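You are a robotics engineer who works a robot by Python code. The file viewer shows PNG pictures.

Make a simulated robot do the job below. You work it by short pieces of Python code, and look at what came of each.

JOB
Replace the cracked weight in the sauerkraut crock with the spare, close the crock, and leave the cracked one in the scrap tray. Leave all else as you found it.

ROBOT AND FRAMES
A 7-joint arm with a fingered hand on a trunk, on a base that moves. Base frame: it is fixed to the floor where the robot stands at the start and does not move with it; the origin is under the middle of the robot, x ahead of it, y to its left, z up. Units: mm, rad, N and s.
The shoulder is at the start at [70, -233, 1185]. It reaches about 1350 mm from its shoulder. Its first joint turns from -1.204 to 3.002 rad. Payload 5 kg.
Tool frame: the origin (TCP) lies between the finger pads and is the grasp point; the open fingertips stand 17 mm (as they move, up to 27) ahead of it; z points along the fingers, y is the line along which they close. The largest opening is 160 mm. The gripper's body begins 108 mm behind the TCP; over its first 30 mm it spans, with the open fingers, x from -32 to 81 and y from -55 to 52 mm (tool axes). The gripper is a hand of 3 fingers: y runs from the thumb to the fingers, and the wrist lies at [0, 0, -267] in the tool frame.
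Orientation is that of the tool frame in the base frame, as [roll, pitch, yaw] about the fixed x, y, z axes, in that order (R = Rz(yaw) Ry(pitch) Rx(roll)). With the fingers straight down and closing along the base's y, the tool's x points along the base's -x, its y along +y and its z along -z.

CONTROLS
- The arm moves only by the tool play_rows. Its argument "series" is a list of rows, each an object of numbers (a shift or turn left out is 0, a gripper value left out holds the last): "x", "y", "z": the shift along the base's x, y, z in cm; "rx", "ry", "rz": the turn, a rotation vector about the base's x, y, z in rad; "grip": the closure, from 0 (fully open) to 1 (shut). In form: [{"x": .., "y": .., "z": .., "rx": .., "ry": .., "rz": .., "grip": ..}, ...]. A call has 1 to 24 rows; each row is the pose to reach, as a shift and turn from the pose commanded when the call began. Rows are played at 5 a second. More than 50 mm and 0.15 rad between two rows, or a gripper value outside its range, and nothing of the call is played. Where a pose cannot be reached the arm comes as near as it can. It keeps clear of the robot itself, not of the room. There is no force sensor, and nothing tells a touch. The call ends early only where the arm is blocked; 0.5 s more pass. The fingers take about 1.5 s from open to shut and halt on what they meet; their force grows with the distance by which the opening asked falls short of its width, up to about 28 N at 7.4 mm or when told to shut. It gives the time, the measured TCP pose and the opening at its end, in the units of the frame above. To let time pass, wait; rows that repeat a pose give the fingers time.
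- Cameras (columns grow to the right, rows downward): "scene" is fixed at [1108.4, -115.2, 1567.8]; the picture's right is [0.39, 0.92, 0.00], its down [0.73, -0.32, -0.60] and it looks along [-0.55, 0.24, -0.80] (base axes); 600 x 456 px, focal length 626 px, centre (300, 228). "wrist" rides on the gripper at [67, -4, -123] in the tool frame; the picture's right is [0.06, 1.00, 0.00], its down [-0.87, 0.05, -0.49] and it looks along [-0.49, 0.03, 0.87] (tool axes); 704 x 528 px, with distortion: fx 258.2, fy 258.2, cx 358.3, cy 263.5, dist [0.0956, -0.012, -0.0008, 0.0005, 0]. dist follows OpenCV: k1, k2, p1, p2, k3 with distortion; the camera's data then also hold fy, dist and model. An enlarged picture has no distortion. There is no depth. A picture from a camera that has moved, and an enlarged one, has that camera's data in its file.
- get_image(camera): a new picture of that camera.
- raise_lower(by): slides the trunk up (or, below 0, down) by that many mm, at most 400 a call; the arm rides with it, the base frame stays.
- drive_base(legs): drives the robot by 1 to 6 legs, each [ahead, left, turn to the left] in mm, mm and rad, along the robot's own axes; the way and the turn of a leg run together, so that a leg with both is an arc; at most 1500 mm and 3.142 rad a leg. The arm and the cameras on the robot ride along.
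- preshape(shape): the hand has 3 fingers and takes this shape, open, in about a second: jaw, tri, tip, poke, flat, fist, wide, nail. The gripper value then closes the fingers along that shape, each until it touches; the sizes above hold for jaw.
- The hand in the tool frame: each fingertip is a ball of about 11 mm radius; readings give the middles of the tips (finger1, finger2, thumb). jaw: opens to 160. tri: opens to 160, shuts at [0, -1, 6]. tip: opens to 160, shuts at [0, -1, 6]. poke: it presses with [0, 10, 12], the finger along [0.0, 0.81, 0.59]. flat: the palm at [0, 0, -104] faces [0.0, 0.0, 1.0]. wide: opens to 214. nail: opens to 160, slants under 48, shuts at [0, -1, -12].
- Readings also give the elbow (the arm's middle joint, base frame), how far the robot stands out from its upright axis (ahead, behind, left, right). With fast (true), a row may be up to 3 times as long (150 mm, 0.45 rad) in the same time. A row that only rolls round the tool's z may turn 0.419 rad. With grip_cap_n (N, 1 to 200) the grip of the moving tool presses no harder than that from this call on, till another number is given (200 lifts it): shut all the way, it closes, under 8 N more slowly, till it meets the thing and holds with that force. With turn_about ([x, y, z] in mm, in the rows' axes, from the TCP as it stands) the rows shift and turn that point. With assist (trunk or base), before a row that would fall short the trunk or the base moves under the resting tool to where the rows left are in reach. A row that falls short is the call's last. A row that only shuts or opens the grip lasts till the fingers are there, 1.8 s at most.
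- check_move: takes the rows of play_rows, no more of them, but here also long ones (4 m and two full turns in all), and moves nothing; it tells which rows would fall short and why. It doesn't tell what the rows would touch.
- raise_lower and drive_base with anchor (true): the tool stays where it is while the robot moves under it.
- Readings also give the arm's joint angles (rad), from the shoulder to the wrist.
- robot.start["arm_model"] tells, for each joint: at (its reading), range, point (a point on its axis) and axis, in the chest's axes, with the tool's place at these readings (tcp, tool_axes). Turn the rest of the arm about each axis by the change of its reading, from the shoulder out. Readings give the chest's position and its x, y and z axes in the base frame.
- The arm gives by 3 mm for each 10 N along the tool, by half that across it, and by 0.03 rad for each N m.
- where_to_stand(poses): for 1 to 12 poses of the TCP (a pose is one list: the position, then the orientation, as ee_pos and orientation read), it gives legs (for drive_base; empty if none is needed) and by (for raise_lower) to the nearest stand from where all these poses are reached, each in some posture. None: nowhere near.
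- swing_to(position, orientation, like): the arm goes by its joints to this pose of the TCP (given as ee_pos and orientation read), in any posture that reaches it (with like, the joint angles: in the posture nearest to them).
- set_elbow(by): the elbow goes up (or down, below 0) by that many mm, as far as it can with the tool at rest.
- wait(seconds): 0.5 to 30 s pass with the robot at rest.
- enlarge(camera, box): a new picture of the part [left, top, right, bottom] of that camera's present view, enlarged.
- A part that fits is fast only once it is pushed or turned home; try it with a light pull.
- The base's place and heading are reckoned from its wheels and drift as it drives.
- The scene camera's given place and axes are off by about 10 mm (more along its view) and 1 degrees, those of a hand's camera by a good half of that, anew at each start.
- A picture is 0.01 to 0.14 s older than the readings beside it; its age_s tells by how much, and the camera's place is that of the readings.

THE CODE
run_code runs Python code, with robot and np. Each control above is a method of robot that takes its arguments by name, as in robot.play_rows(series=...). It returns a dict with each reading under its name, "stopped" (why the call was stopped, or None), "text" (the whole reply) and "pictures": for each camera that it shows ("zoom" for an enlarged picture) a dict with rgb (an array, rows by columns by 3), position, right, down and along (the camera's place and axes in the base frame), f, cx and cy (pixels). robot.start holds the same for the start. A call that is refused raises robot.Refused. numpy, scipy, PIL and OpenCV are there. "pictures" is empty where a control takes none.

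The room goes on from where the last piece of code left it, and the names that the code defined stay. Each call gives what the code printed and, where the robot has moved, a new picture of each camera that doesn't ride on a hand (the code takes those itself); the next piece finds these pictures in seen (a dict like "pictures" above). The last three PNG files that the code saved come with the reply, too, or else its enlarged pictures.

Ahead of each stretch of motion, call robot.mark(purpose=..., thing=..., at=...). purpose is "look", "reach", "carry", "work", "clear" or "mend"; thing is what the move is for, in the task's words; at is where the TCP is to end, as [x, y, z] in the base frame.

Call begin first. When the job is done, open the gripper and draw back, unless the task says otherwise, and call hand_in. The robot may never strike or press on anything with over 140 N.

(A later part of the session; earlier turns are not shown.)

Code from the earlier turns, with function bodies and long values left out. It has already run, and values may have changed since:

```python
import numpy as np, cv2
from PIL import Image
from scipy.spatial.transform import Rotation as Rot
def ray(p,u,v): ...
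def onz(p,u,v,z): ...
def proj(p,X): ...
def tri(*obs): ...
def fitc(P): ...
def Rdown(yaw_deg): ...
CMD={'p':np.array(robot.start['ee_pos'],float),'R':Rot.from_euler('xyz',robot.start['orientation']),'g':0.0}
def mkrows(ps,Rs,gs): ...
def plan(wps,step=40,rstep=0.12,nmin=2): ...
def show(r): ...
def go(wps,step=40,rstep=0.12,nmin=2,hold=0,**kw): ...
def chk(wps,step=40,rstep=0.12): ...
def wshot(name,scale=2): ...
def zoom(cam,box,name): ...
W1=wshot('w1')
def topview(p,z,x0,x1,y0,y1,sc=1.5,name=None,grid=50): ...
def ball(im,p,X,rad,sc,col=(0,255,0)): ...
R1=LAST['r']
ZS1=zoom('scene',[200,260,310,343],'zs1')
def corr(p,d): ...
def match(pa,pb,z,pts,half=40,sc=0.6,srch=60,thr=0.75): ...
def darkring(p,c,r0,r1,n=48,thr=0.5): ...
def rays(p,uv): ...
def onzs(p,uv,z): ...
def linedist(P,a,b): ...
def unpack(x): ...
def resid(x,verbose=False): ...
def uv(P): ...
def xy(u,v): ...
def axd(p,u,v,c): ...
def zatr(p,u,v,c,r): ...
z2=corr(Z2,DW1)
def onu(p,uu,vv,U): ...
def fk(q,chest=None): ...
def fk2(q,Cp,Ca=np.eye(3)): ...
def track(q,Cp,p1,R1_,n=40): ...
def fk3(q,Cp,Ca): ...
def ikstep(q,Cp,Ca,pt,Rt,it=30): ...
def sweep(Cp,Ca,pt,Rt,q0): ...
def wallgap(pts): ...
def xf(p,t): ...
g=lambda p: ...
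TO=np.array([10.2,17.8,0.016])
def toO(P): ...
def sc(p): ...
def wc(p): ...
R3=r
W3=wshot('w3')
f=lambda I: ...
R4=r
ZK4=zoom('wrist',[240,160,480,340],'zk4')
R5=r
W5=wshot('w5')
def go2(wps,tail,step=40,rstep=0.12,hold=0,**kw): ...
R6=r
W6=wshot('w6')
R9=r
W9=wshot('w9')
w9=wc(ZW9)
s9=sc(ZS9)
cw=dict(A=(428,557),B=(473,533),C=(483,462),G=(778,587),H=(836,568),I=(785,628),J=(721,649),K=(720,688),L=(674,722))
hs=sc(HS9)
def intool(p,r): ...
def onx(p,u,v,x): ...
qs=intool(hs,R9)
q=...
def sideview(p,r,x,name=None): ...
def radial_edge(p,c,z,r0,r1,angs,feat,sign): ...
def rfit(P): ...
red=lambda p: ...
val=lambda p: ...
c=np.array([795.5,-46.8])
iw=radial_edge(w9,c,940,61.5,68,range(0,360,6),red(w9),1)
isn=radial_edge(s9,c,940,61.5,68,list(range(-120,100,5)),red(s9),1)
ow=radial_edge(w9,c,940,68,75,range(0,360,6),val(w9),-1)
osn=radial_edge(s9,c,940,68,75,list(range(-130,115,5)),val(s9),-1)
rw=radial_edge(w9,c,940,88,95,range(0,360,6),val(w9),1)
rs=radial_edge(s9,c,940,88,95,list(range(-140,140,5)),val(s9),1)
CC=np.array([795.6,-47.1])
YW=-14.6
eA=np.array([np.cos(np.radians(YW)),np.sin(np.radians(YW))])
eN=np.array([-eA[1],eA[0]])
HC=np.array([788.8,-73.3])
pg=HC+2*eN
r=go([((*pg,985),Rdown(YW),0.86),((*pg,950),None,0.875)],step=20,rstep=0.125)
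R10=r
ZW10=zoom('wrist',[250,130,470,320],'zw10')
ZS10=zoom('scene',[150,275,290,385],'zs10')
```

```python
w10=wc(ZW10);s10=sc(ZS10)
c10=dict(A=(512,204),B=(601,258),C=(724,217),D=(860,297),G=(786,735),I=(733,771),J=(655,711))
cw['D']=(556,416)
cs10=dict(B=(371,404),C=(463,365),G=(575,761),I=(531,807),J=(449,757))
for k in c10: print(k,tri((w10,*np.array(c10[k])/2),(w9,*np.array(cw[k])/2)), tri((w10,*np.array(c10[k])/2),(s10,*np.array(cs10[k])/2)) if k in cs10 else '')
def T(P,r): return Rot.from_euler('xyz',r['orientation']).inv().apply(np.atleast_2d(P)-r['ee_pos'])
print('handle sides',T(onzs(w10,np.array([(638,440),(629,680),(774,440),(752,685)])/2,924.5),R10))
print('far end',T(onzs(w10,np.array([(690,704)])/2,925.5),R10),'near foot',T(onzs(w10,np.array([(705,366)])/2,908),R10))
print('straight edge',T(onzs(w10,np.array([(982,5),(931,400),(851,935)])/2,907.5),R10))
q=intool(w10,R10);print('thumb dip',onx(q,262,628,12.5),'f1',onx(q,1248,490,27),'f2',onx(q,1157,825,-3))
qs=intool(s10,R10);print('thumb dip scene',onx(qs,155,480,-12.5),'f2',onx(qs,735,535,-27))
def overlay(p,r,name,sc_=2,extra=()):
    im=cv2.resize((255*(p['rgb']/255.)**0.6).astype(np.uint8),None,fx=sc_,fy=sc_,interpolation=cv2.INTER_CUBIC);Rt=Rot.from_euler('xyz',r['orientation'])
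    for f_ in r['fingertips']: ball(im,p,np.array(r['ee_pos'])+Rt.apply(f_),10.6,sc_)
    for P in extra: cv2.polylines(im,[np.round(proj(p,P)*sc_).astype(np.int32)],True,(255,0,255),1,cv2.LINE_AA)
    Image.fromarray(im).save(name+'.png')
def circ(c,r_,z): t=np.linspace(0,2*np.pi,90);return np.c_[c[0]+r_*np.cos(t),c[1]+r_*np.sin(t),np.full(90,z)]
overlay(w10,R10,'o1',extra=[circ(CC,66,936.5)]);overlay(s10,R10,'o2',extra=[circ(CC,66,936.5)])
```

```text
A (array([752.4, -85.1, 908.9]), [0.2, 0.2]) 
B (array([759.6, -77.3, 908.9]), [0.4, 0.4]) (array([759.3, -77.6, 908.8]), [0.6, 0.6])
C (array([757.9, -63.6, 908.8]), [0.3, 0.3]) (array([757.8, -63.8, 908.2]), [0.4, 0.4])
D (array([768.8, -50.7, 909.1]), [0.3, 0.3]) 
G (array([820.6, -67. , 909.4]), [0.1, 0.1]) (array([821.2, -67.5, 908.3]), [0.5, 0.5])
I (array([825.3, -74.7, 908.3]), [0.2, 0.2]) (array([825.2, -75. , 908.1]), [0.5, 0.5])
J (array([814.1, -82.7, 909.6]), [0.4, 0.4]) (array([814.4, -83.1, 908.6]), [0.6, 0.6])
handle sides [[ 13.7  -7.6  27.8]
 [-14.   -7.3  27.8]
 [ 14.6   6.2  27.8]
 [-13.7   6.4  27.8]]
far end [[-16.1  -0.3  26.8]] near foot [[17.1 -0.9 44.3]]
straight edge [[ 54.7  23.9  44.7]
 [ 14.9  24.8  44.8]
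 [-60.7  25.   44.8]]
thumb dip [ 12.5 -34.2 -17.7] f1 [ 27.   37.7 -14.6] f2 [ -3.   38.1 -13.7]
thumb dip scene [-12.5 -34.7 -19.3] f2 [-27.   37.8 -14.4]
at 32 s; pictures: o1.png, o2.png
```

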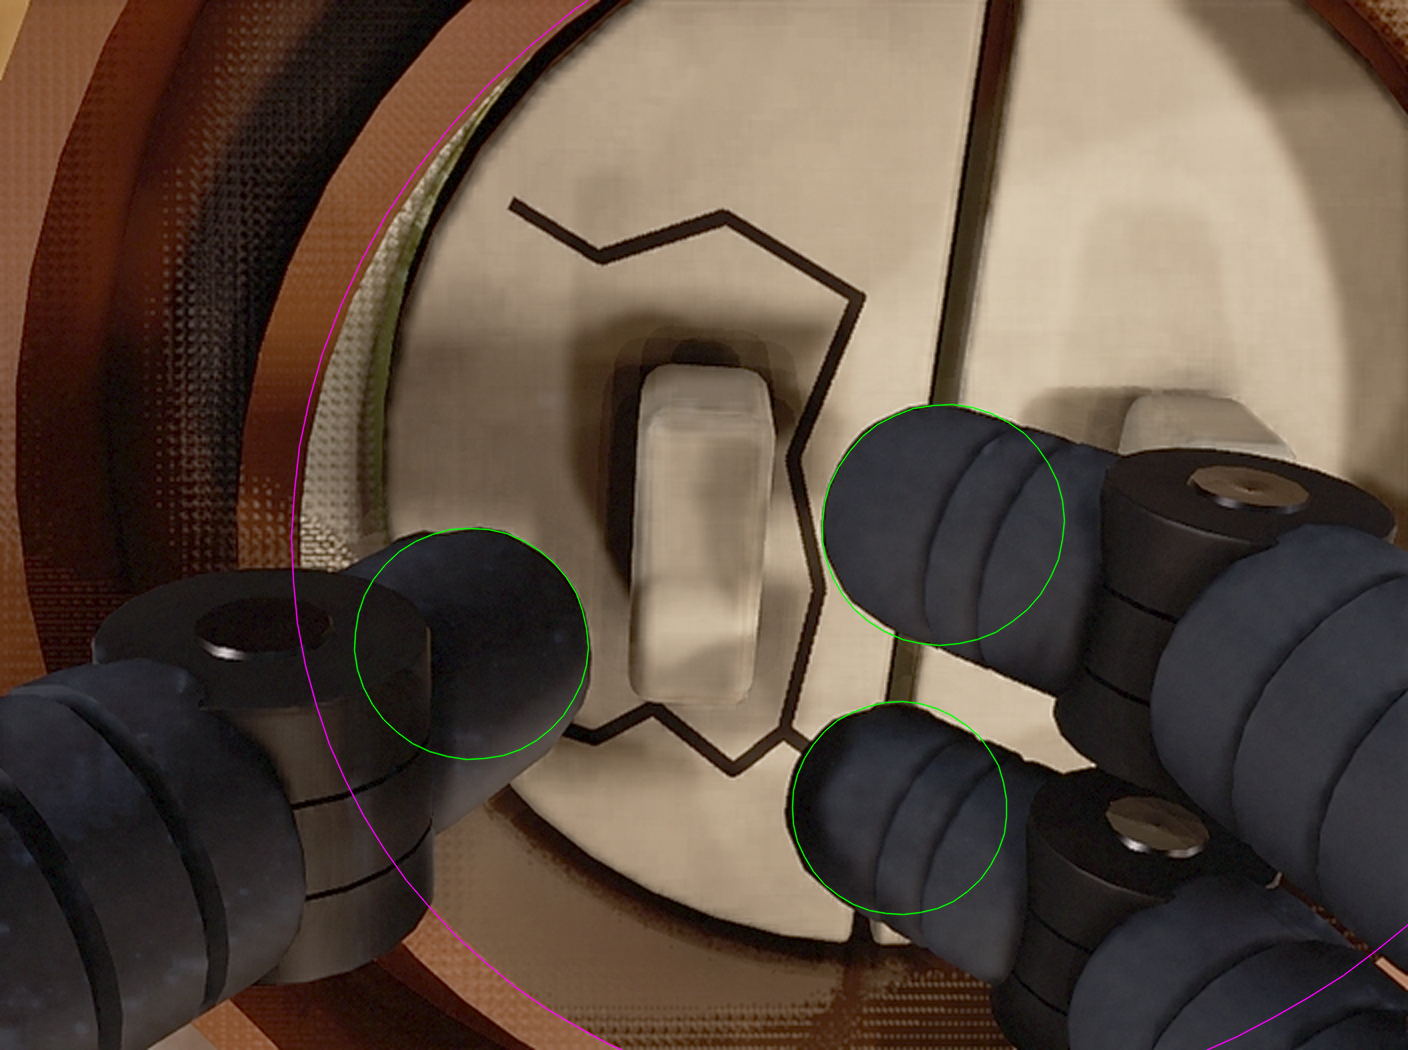

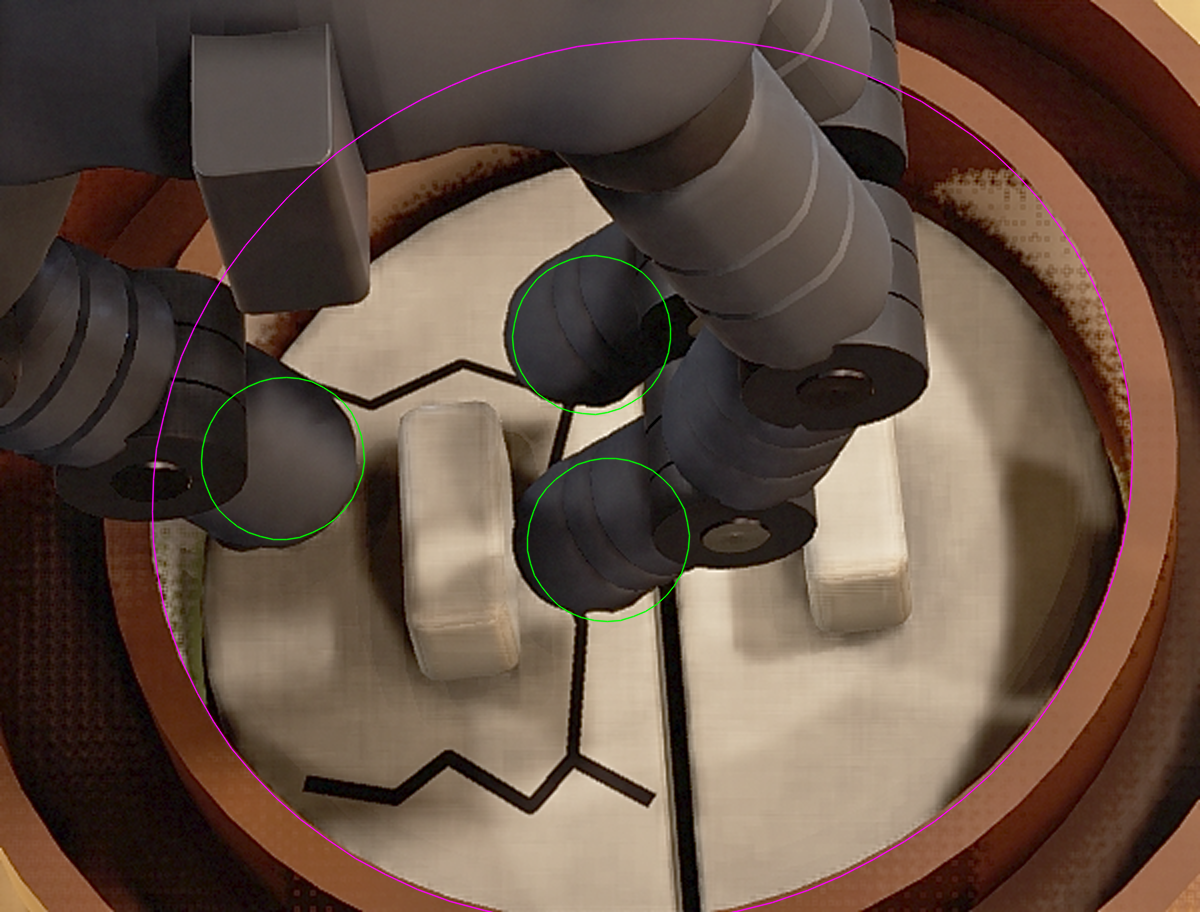

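```python
p=CMD['p']+np.r_[1.8*eN-0.5*eA,-25]
r=go([((p[0],p[1],p[2]+14),None,None),(p,None,None)],step=9)
R11=r;ZW11=zoom('wrist',[250,130,470,320],'zw11');ZS11=zoom('scene',[150,275,290,385],'zs11')
w11=wc(ZW11);s11=sc(ZS11)
```

```text
{'stopped': None, 'time_s': 32.9, 'ee_pos': [788.7, -68.5, 926.9], 'orientation': [-3.138, -0.001, 2.883], 'width': 20.9, 'fingertips': [[14.8, 21.5, 6.6], [-15.3, 20.4, 6.4], [0.5, -21.0, 3.7]], 'joint angles': [2.143, 0.599, -2.183, 1.899, -1.175, 0.349, 1.14], 'elbow': [440.2, -283.9, 1428.4]}
rows 4 cmd [789.3 -69.5 925. ]
at 33 s; pictures: scene, zw11.png, zs11.png
```

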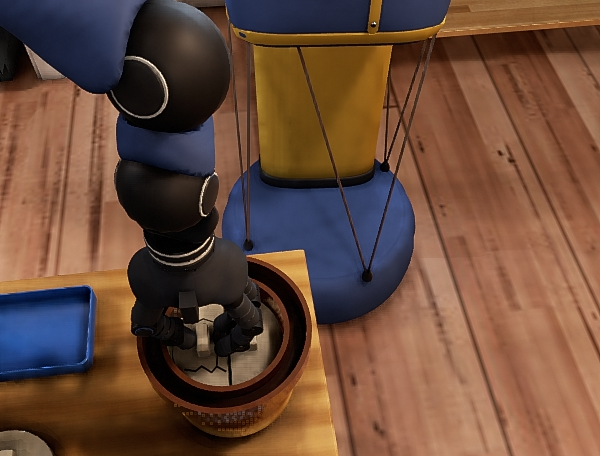

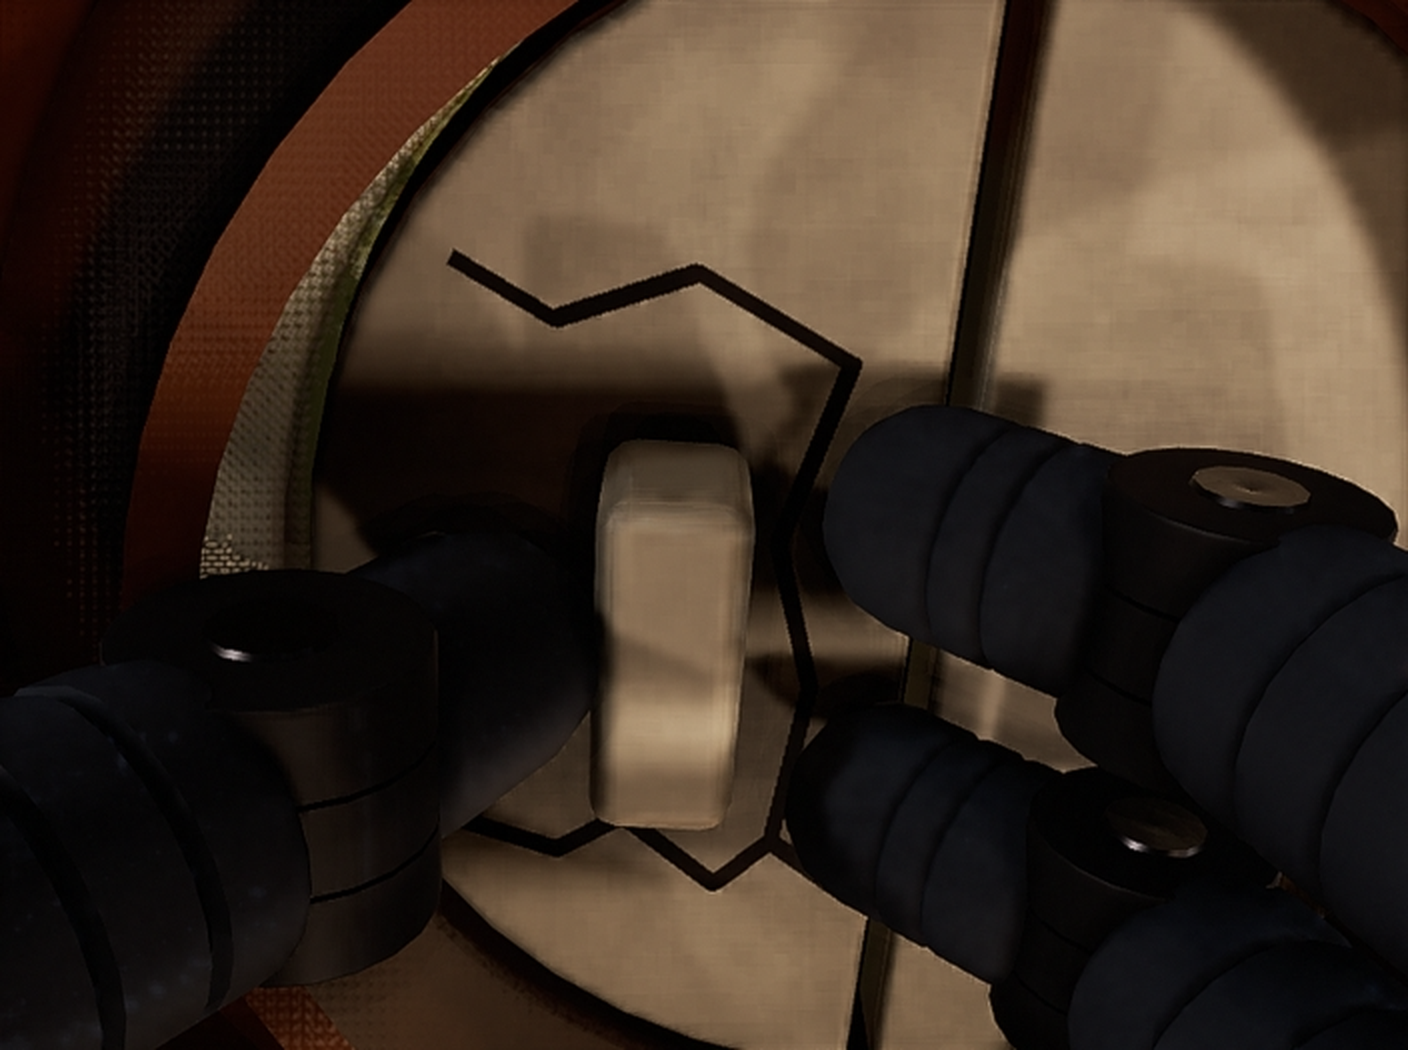

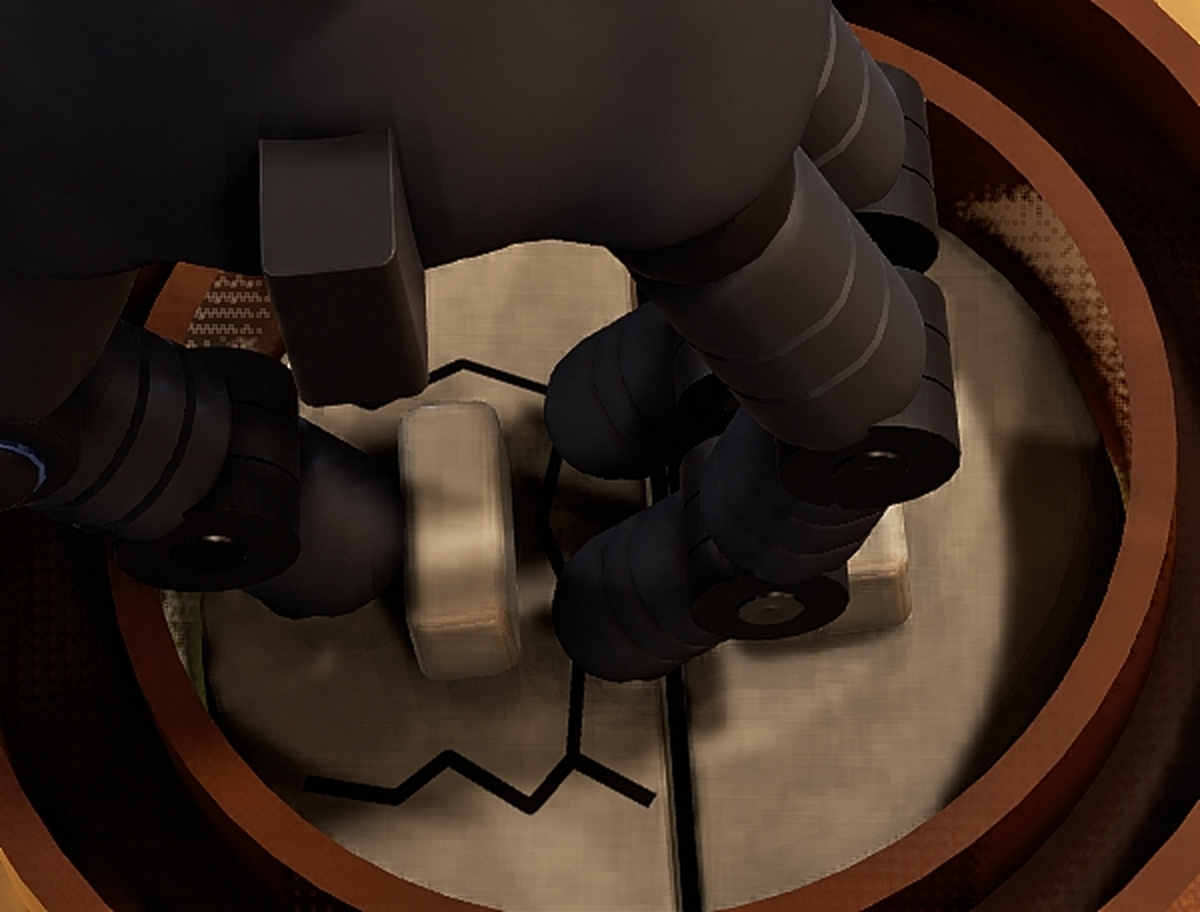

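```python
p=CMD['p']+np.r_[-1.0*eN,0]
r=go([(p,None,1.0)],nmin=3,hold=2,grip_cap_n=16)
R12=r;ZW12=zoom('wrist',[250,130,470,320],'zw12');ZS12=zoom('scene',[150,275,290,385],'zs12')
```

```text
{'stopped': None, 'time_s': 34.4, 'ee_pos': [789.3, -70.7, 926.2], 'orientation': [3.14, 0.002, 2.884], 'width': 13.9, 'fingertips': [[15.2, 15.1, 5.4], [-14.9, 15.4, 5.2], [-0.2, -16.1, 4.0]], 'joint angles': [2.143, 0.604, -2.185, 1.901, -1.171, 0.349, 1.138], 'elbow': [440.5, -285.4, 1431.7]}
rows 5 cmd [789.  -70.5 925. ]
at 34 s; pictures: scene, zw12.png, zs12.png
```

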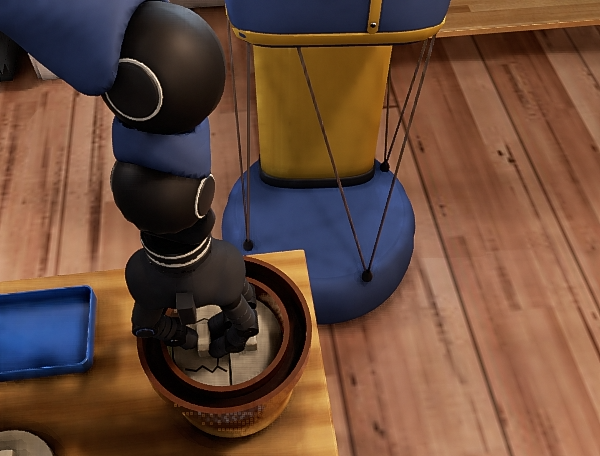

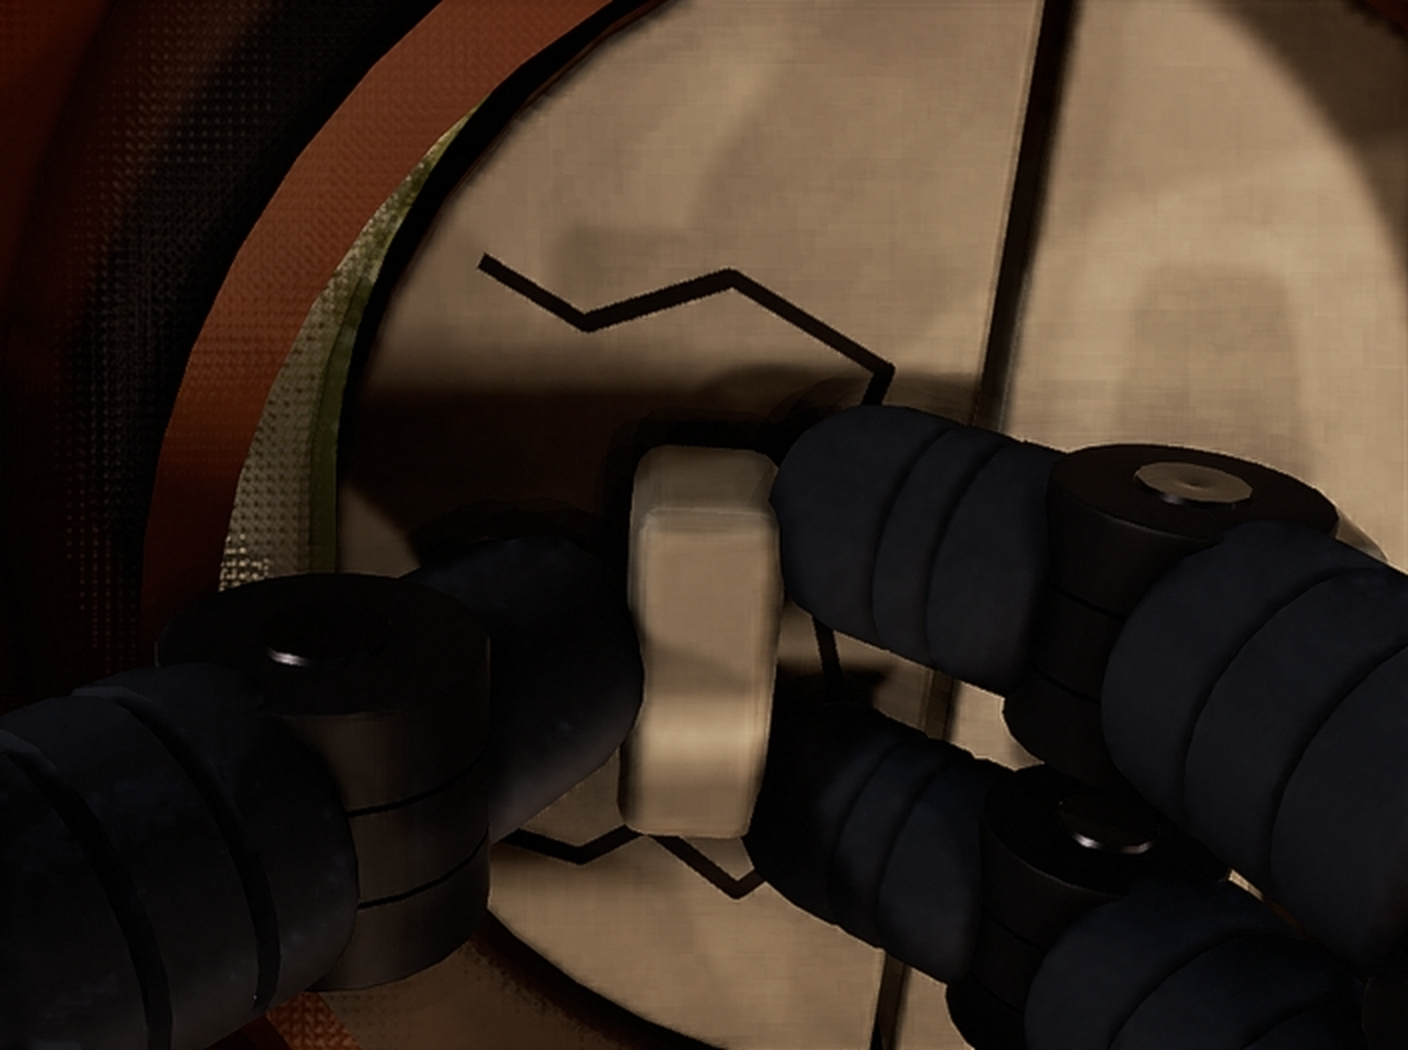

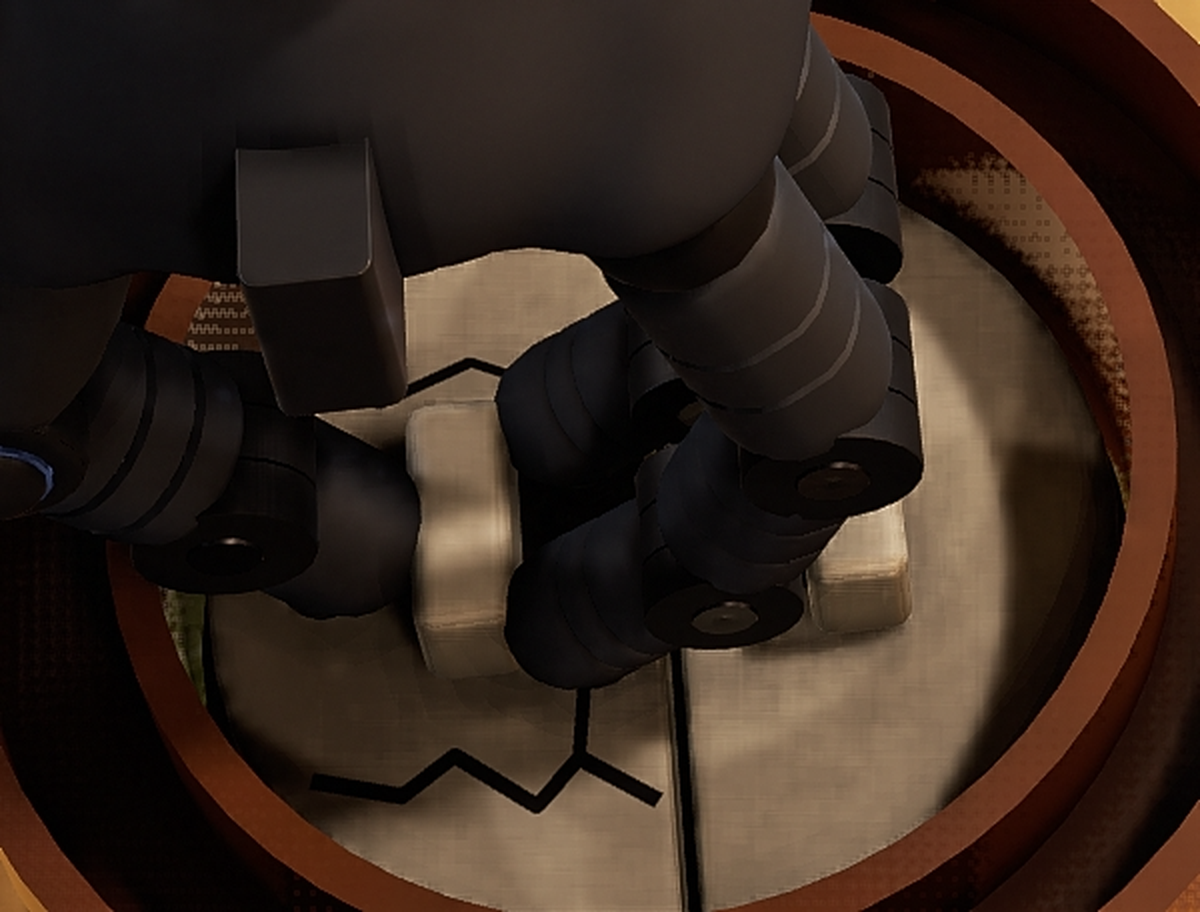

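```python
PG=CMD['p'].copy();RG=R12
TRAY=xy(394,102+5);print(TRAY)
robot.mark(purpose='carry',thing='cracked weight',at=[float(TRAY[0]),float(TRAY[1]),812])
r=go([(PG+[0,0,75],None,None)],step=13)
R13=r;W13=wshot('w13');ZW13=zoom('wrist',[250,100,470,340],'zw13');ZS13=zoom('scene',[130,250,320,415],'zs13')
```

```text
[ 634.6 -288.2]
{'stopped': None, 'time_s': 36.3, 'ee_pos': [789.3, -70.9, 1002.1], 'orientation': [3.14, 0.002, 2.882], 'width': 13.2, 'fingertips': [[15.2, 15.1, 5.4], [-15.1, 15.3, 6.4], [-0.2, -16.1, 4.0]], 'joint angles': [2.238, 0.597, -2.161, 1.878, -1.237, 0.454, 1.11], 'elbow': [418.1, -275.7, 1464.3]}
rows 7 cmd [ 789.   -70.5 1000. ]
at 36 s; pictures: scene, w13.png, zw13.png, zs13.png
```

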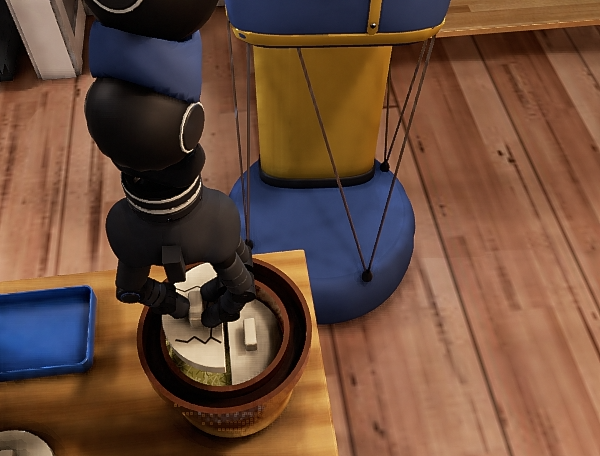

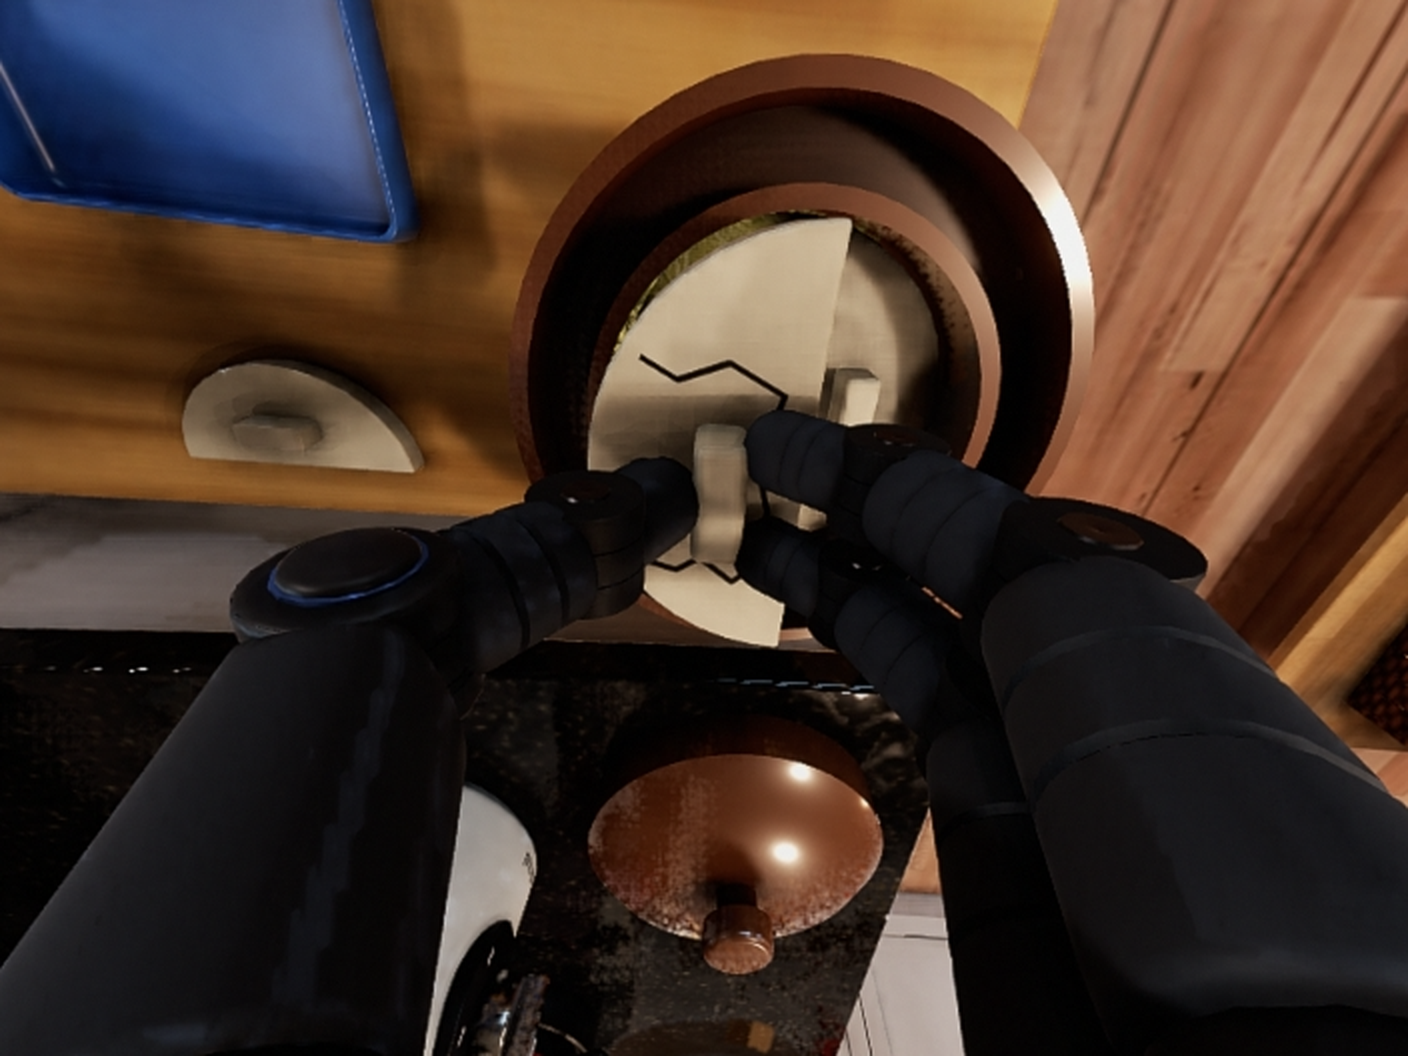

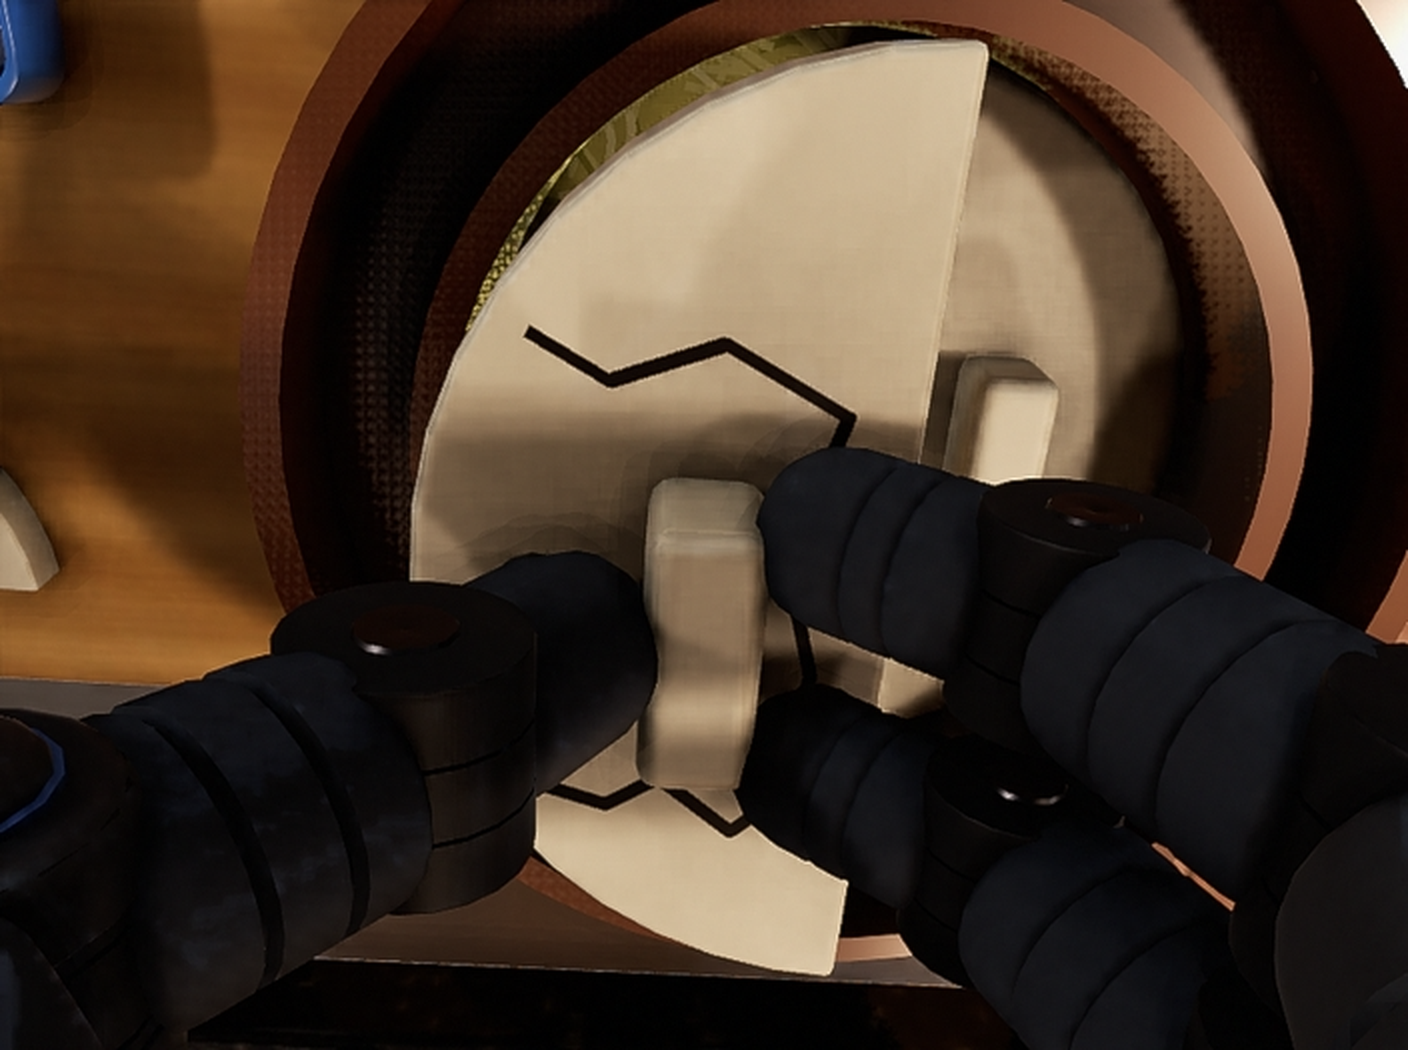

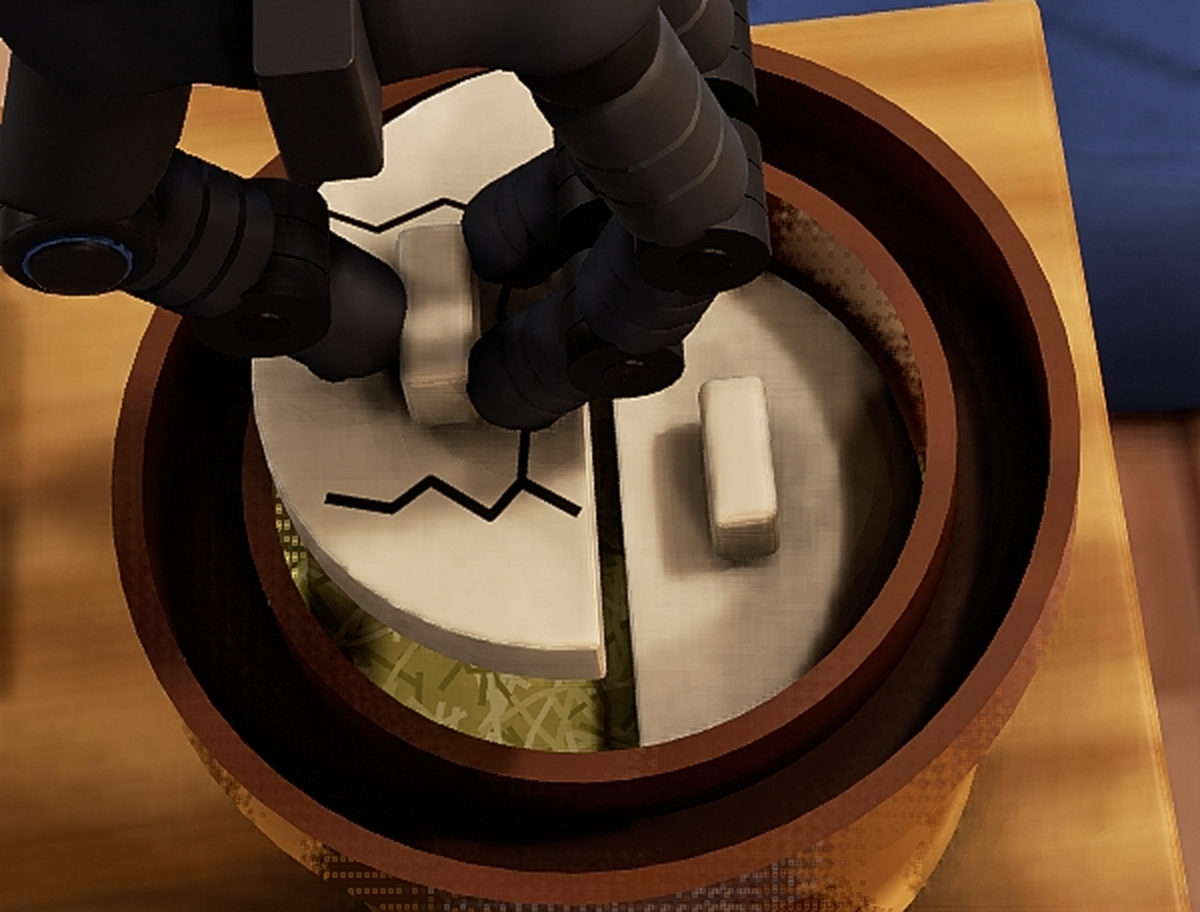

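```python
w13=wc(ZW13);s13=sc(ZS13)
cA=dict(B=(611,381),C=(726,345),I=(733,831));cB=dict(B=(377,227),C=(445,203),I=(491,517))
for k in cA: P,e=tri((w13,*np.array(cA[k])/2),(s13,*np.array(cB[k])/2));print(k,T(P,R13),e)
P,e=tri((w13,832/2,975/2),(s13,601/2,648/2));print('corner',T(P,R13),e)
o,d=ray(s13,604/2,679/2);t=((P[:2]-o[:2])@d[:2])/(d[:2]@d[:2]);print('thickness',P[2]-(o+t*d)[2])
REF=T(onzs(w13,np.array([(988,43),(832,975),(411,560)])/2,R13['ee_pos'][2]-18),R13);print('REF',REF)
SP13=zoom('wrist',[85,165,225,250],'sp13');TR13=zoom('wrist',[0,0,220,130],'tr13')
YT=YW-90
WP=[((*xy(250,150),995),Rdown(YW-45),None),((*xy(380,111),900),Rdown(YW-84),None),((*TRAY,830),Rdown(YT),None)]
chk(WP+[((*TRAY,808),None,None),((*TRAY,860),None,None),((*xy(409,271),850),None,None),((*xy(409,271),805),None,None)])
```

```text
B [[ 26.4 -12.6  15.2]] [0.7, 0.7]
C [[30.9  0.3 16.5]] [0.3, 0.3]
I [[-36.2   6.5  18.7]] [0.7, 0.7]
corner [[-63.7  24.7  20.7]] [0.3, 0.3]
thickness 13.923855647317737
REF [[ 61.7  24.2  17.9]
 [-61.4  24.4  18.2]
 [  2.3 -35.8  17.9]]
24 every row is in reach
fingertips at the last pose, as now bent (base frame): [[808.0, -333.0, 801.0], [800.0, -362.0, 800.0], [774.0, -340.0, 802.0]]
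at 36 s; pictures: scene, sp13.png, tr13.png
```

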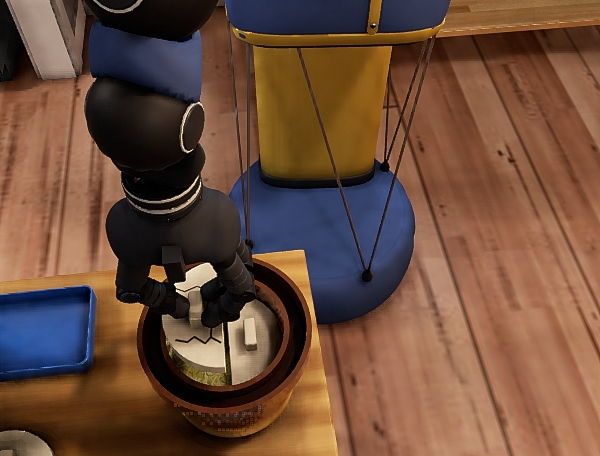

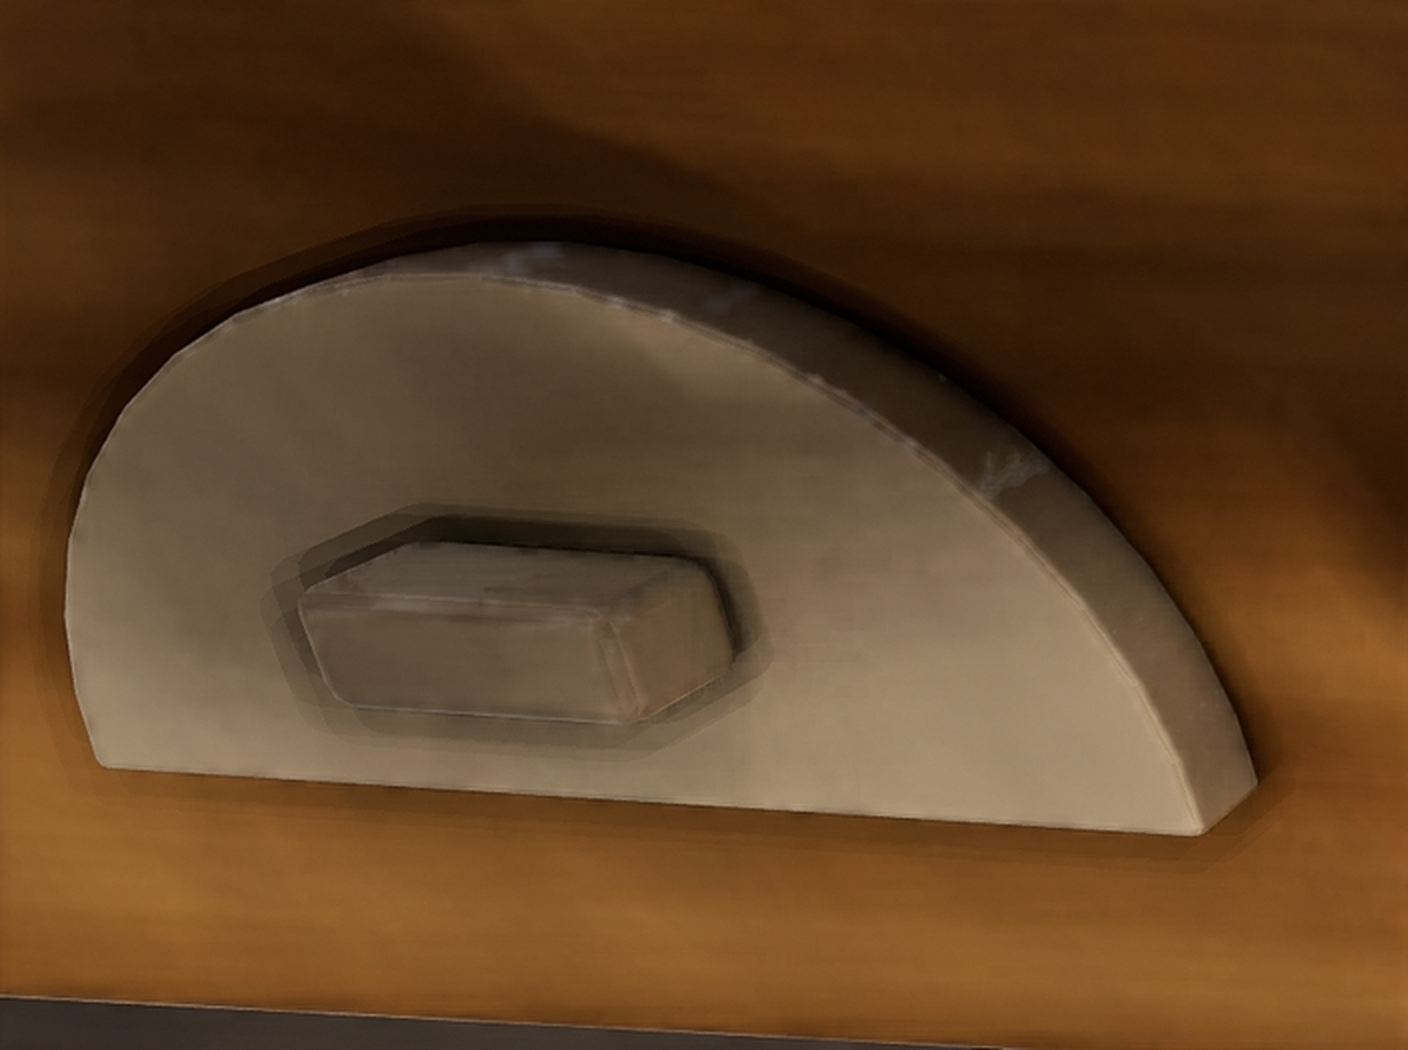

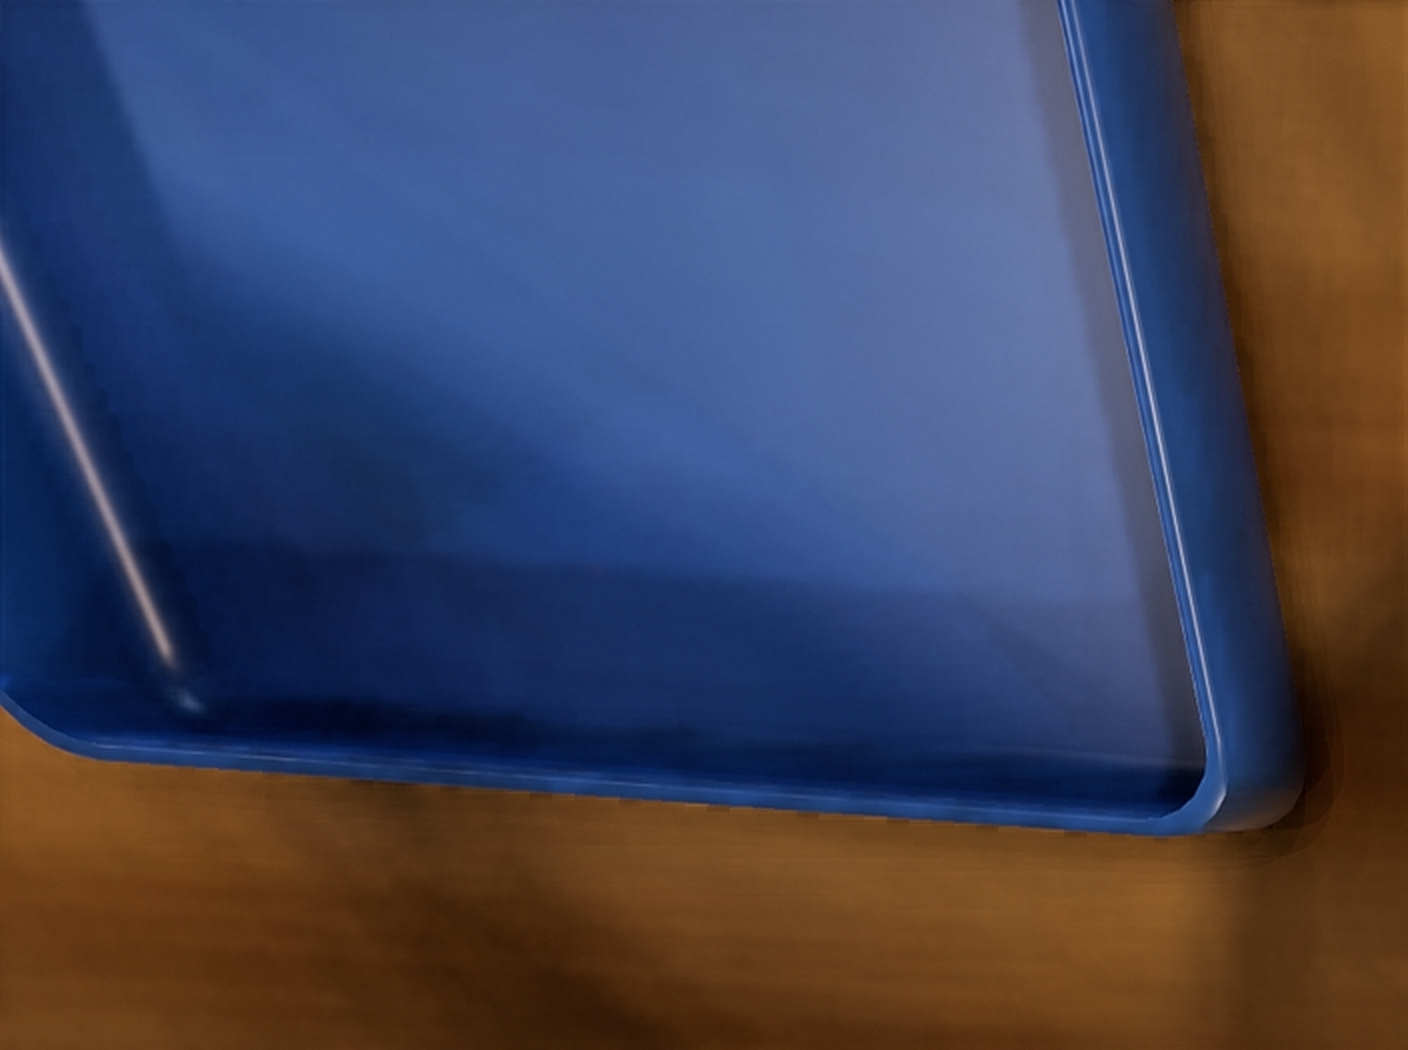

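```python
sp=wc(SP13)
for zz in (788,791,794,797):
    P=onzs(sp,np.array([(100,766),(1203,836)])/2,zz);print(zz,uv(P).round(1).tolist(),np.linalg.norm(P[0]-P[1]).round(1))
print(tri((sp,1203/2,836/2),(xf(z2,TO),1053/2,362/2)),tri((sp,100/2,766/2),(xf(z2,TO),603/2,903/2)))
t13=wc(TR13)
for h in (804,808): print(h,uv(onzs(t13,np.array([(1075,3),(1225,760),(1150,836),(100,760),(3,710)])/2,h)).round(1).tolist())
print('inhand before/after',T(onzs(wc(ZW12),np.array([(587,323),(732,277),(737,891)])/2,R12['ee_pos'][2]-18),R12).round(1).tolist(),T(onzs(w13,np.array([(611,381),(726,345),(733,831)])/2,R13['ee_pos'][2]-18),R13).round(1).tolist())
r=go2(WP,[((*TRAY,821),None),((*TRAY,815),None)],step=35,rstep=0.125)
R14=r;W14=wshot('w14');ZS14=zoom('scene',[0,270,150,400],'zs14')
```

```text
788 [[472.1, 300.3], [341.8, 301.2]] 130.3
791 [[469.2, 298.8], [340.1, 299.8]] 129.1
794 [[466.2, 297.4], [338.3, 298.3]] 127.9
797 [[463.3, 296.0], [336.6, 296.9]] 126.7
(array([ 824.1, -261.6,  824.3]), [0.0, 0.0]) (array([ 793.1, -369.9,  828.8]), [0.8, 0.8])
804 [[308.0, 74.9], [307.9, 155.8], [321.0, 166.3], [468.1, 166.2], [478.6, 160.7]]
808 [[306.0, 75.8], [305.9, 155.6], [318.8, 166.0], [464.1, 165.9], [474.4, 160.5]]
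inhand before/after [[25.9, -12.8, 17.9], [30.8, 0.1, 17.9], [-37.1, 6.1, 18.1]] [[25.8, -12.1, 17.9], [30.7, 0.6, 17.9], [-35.7, 7.1, 18.1]]
{'stopped': None, 'time_s': 40.0, 'ee_pos': [633.7, -288.0, 819.4], 'orientation': [-3.138, 0.006, 1.312], 'width': 13.7, 'fingertips': [[15.2, 15.1, 5.4], [-15.1, 14.9, 6.0], [-0.2, -16.1, 4.0]], 'joint angles': [2.094, 1.047, -2.293, 1.953, -1.246, 0.131, 2.32], 'elbow': [251.0, -406.4, 1315.9]}
rows 17 cmd [ 634.6 -288.2  815. ]
at 40 s; pictures: scene, w14.png, zs14.png
```

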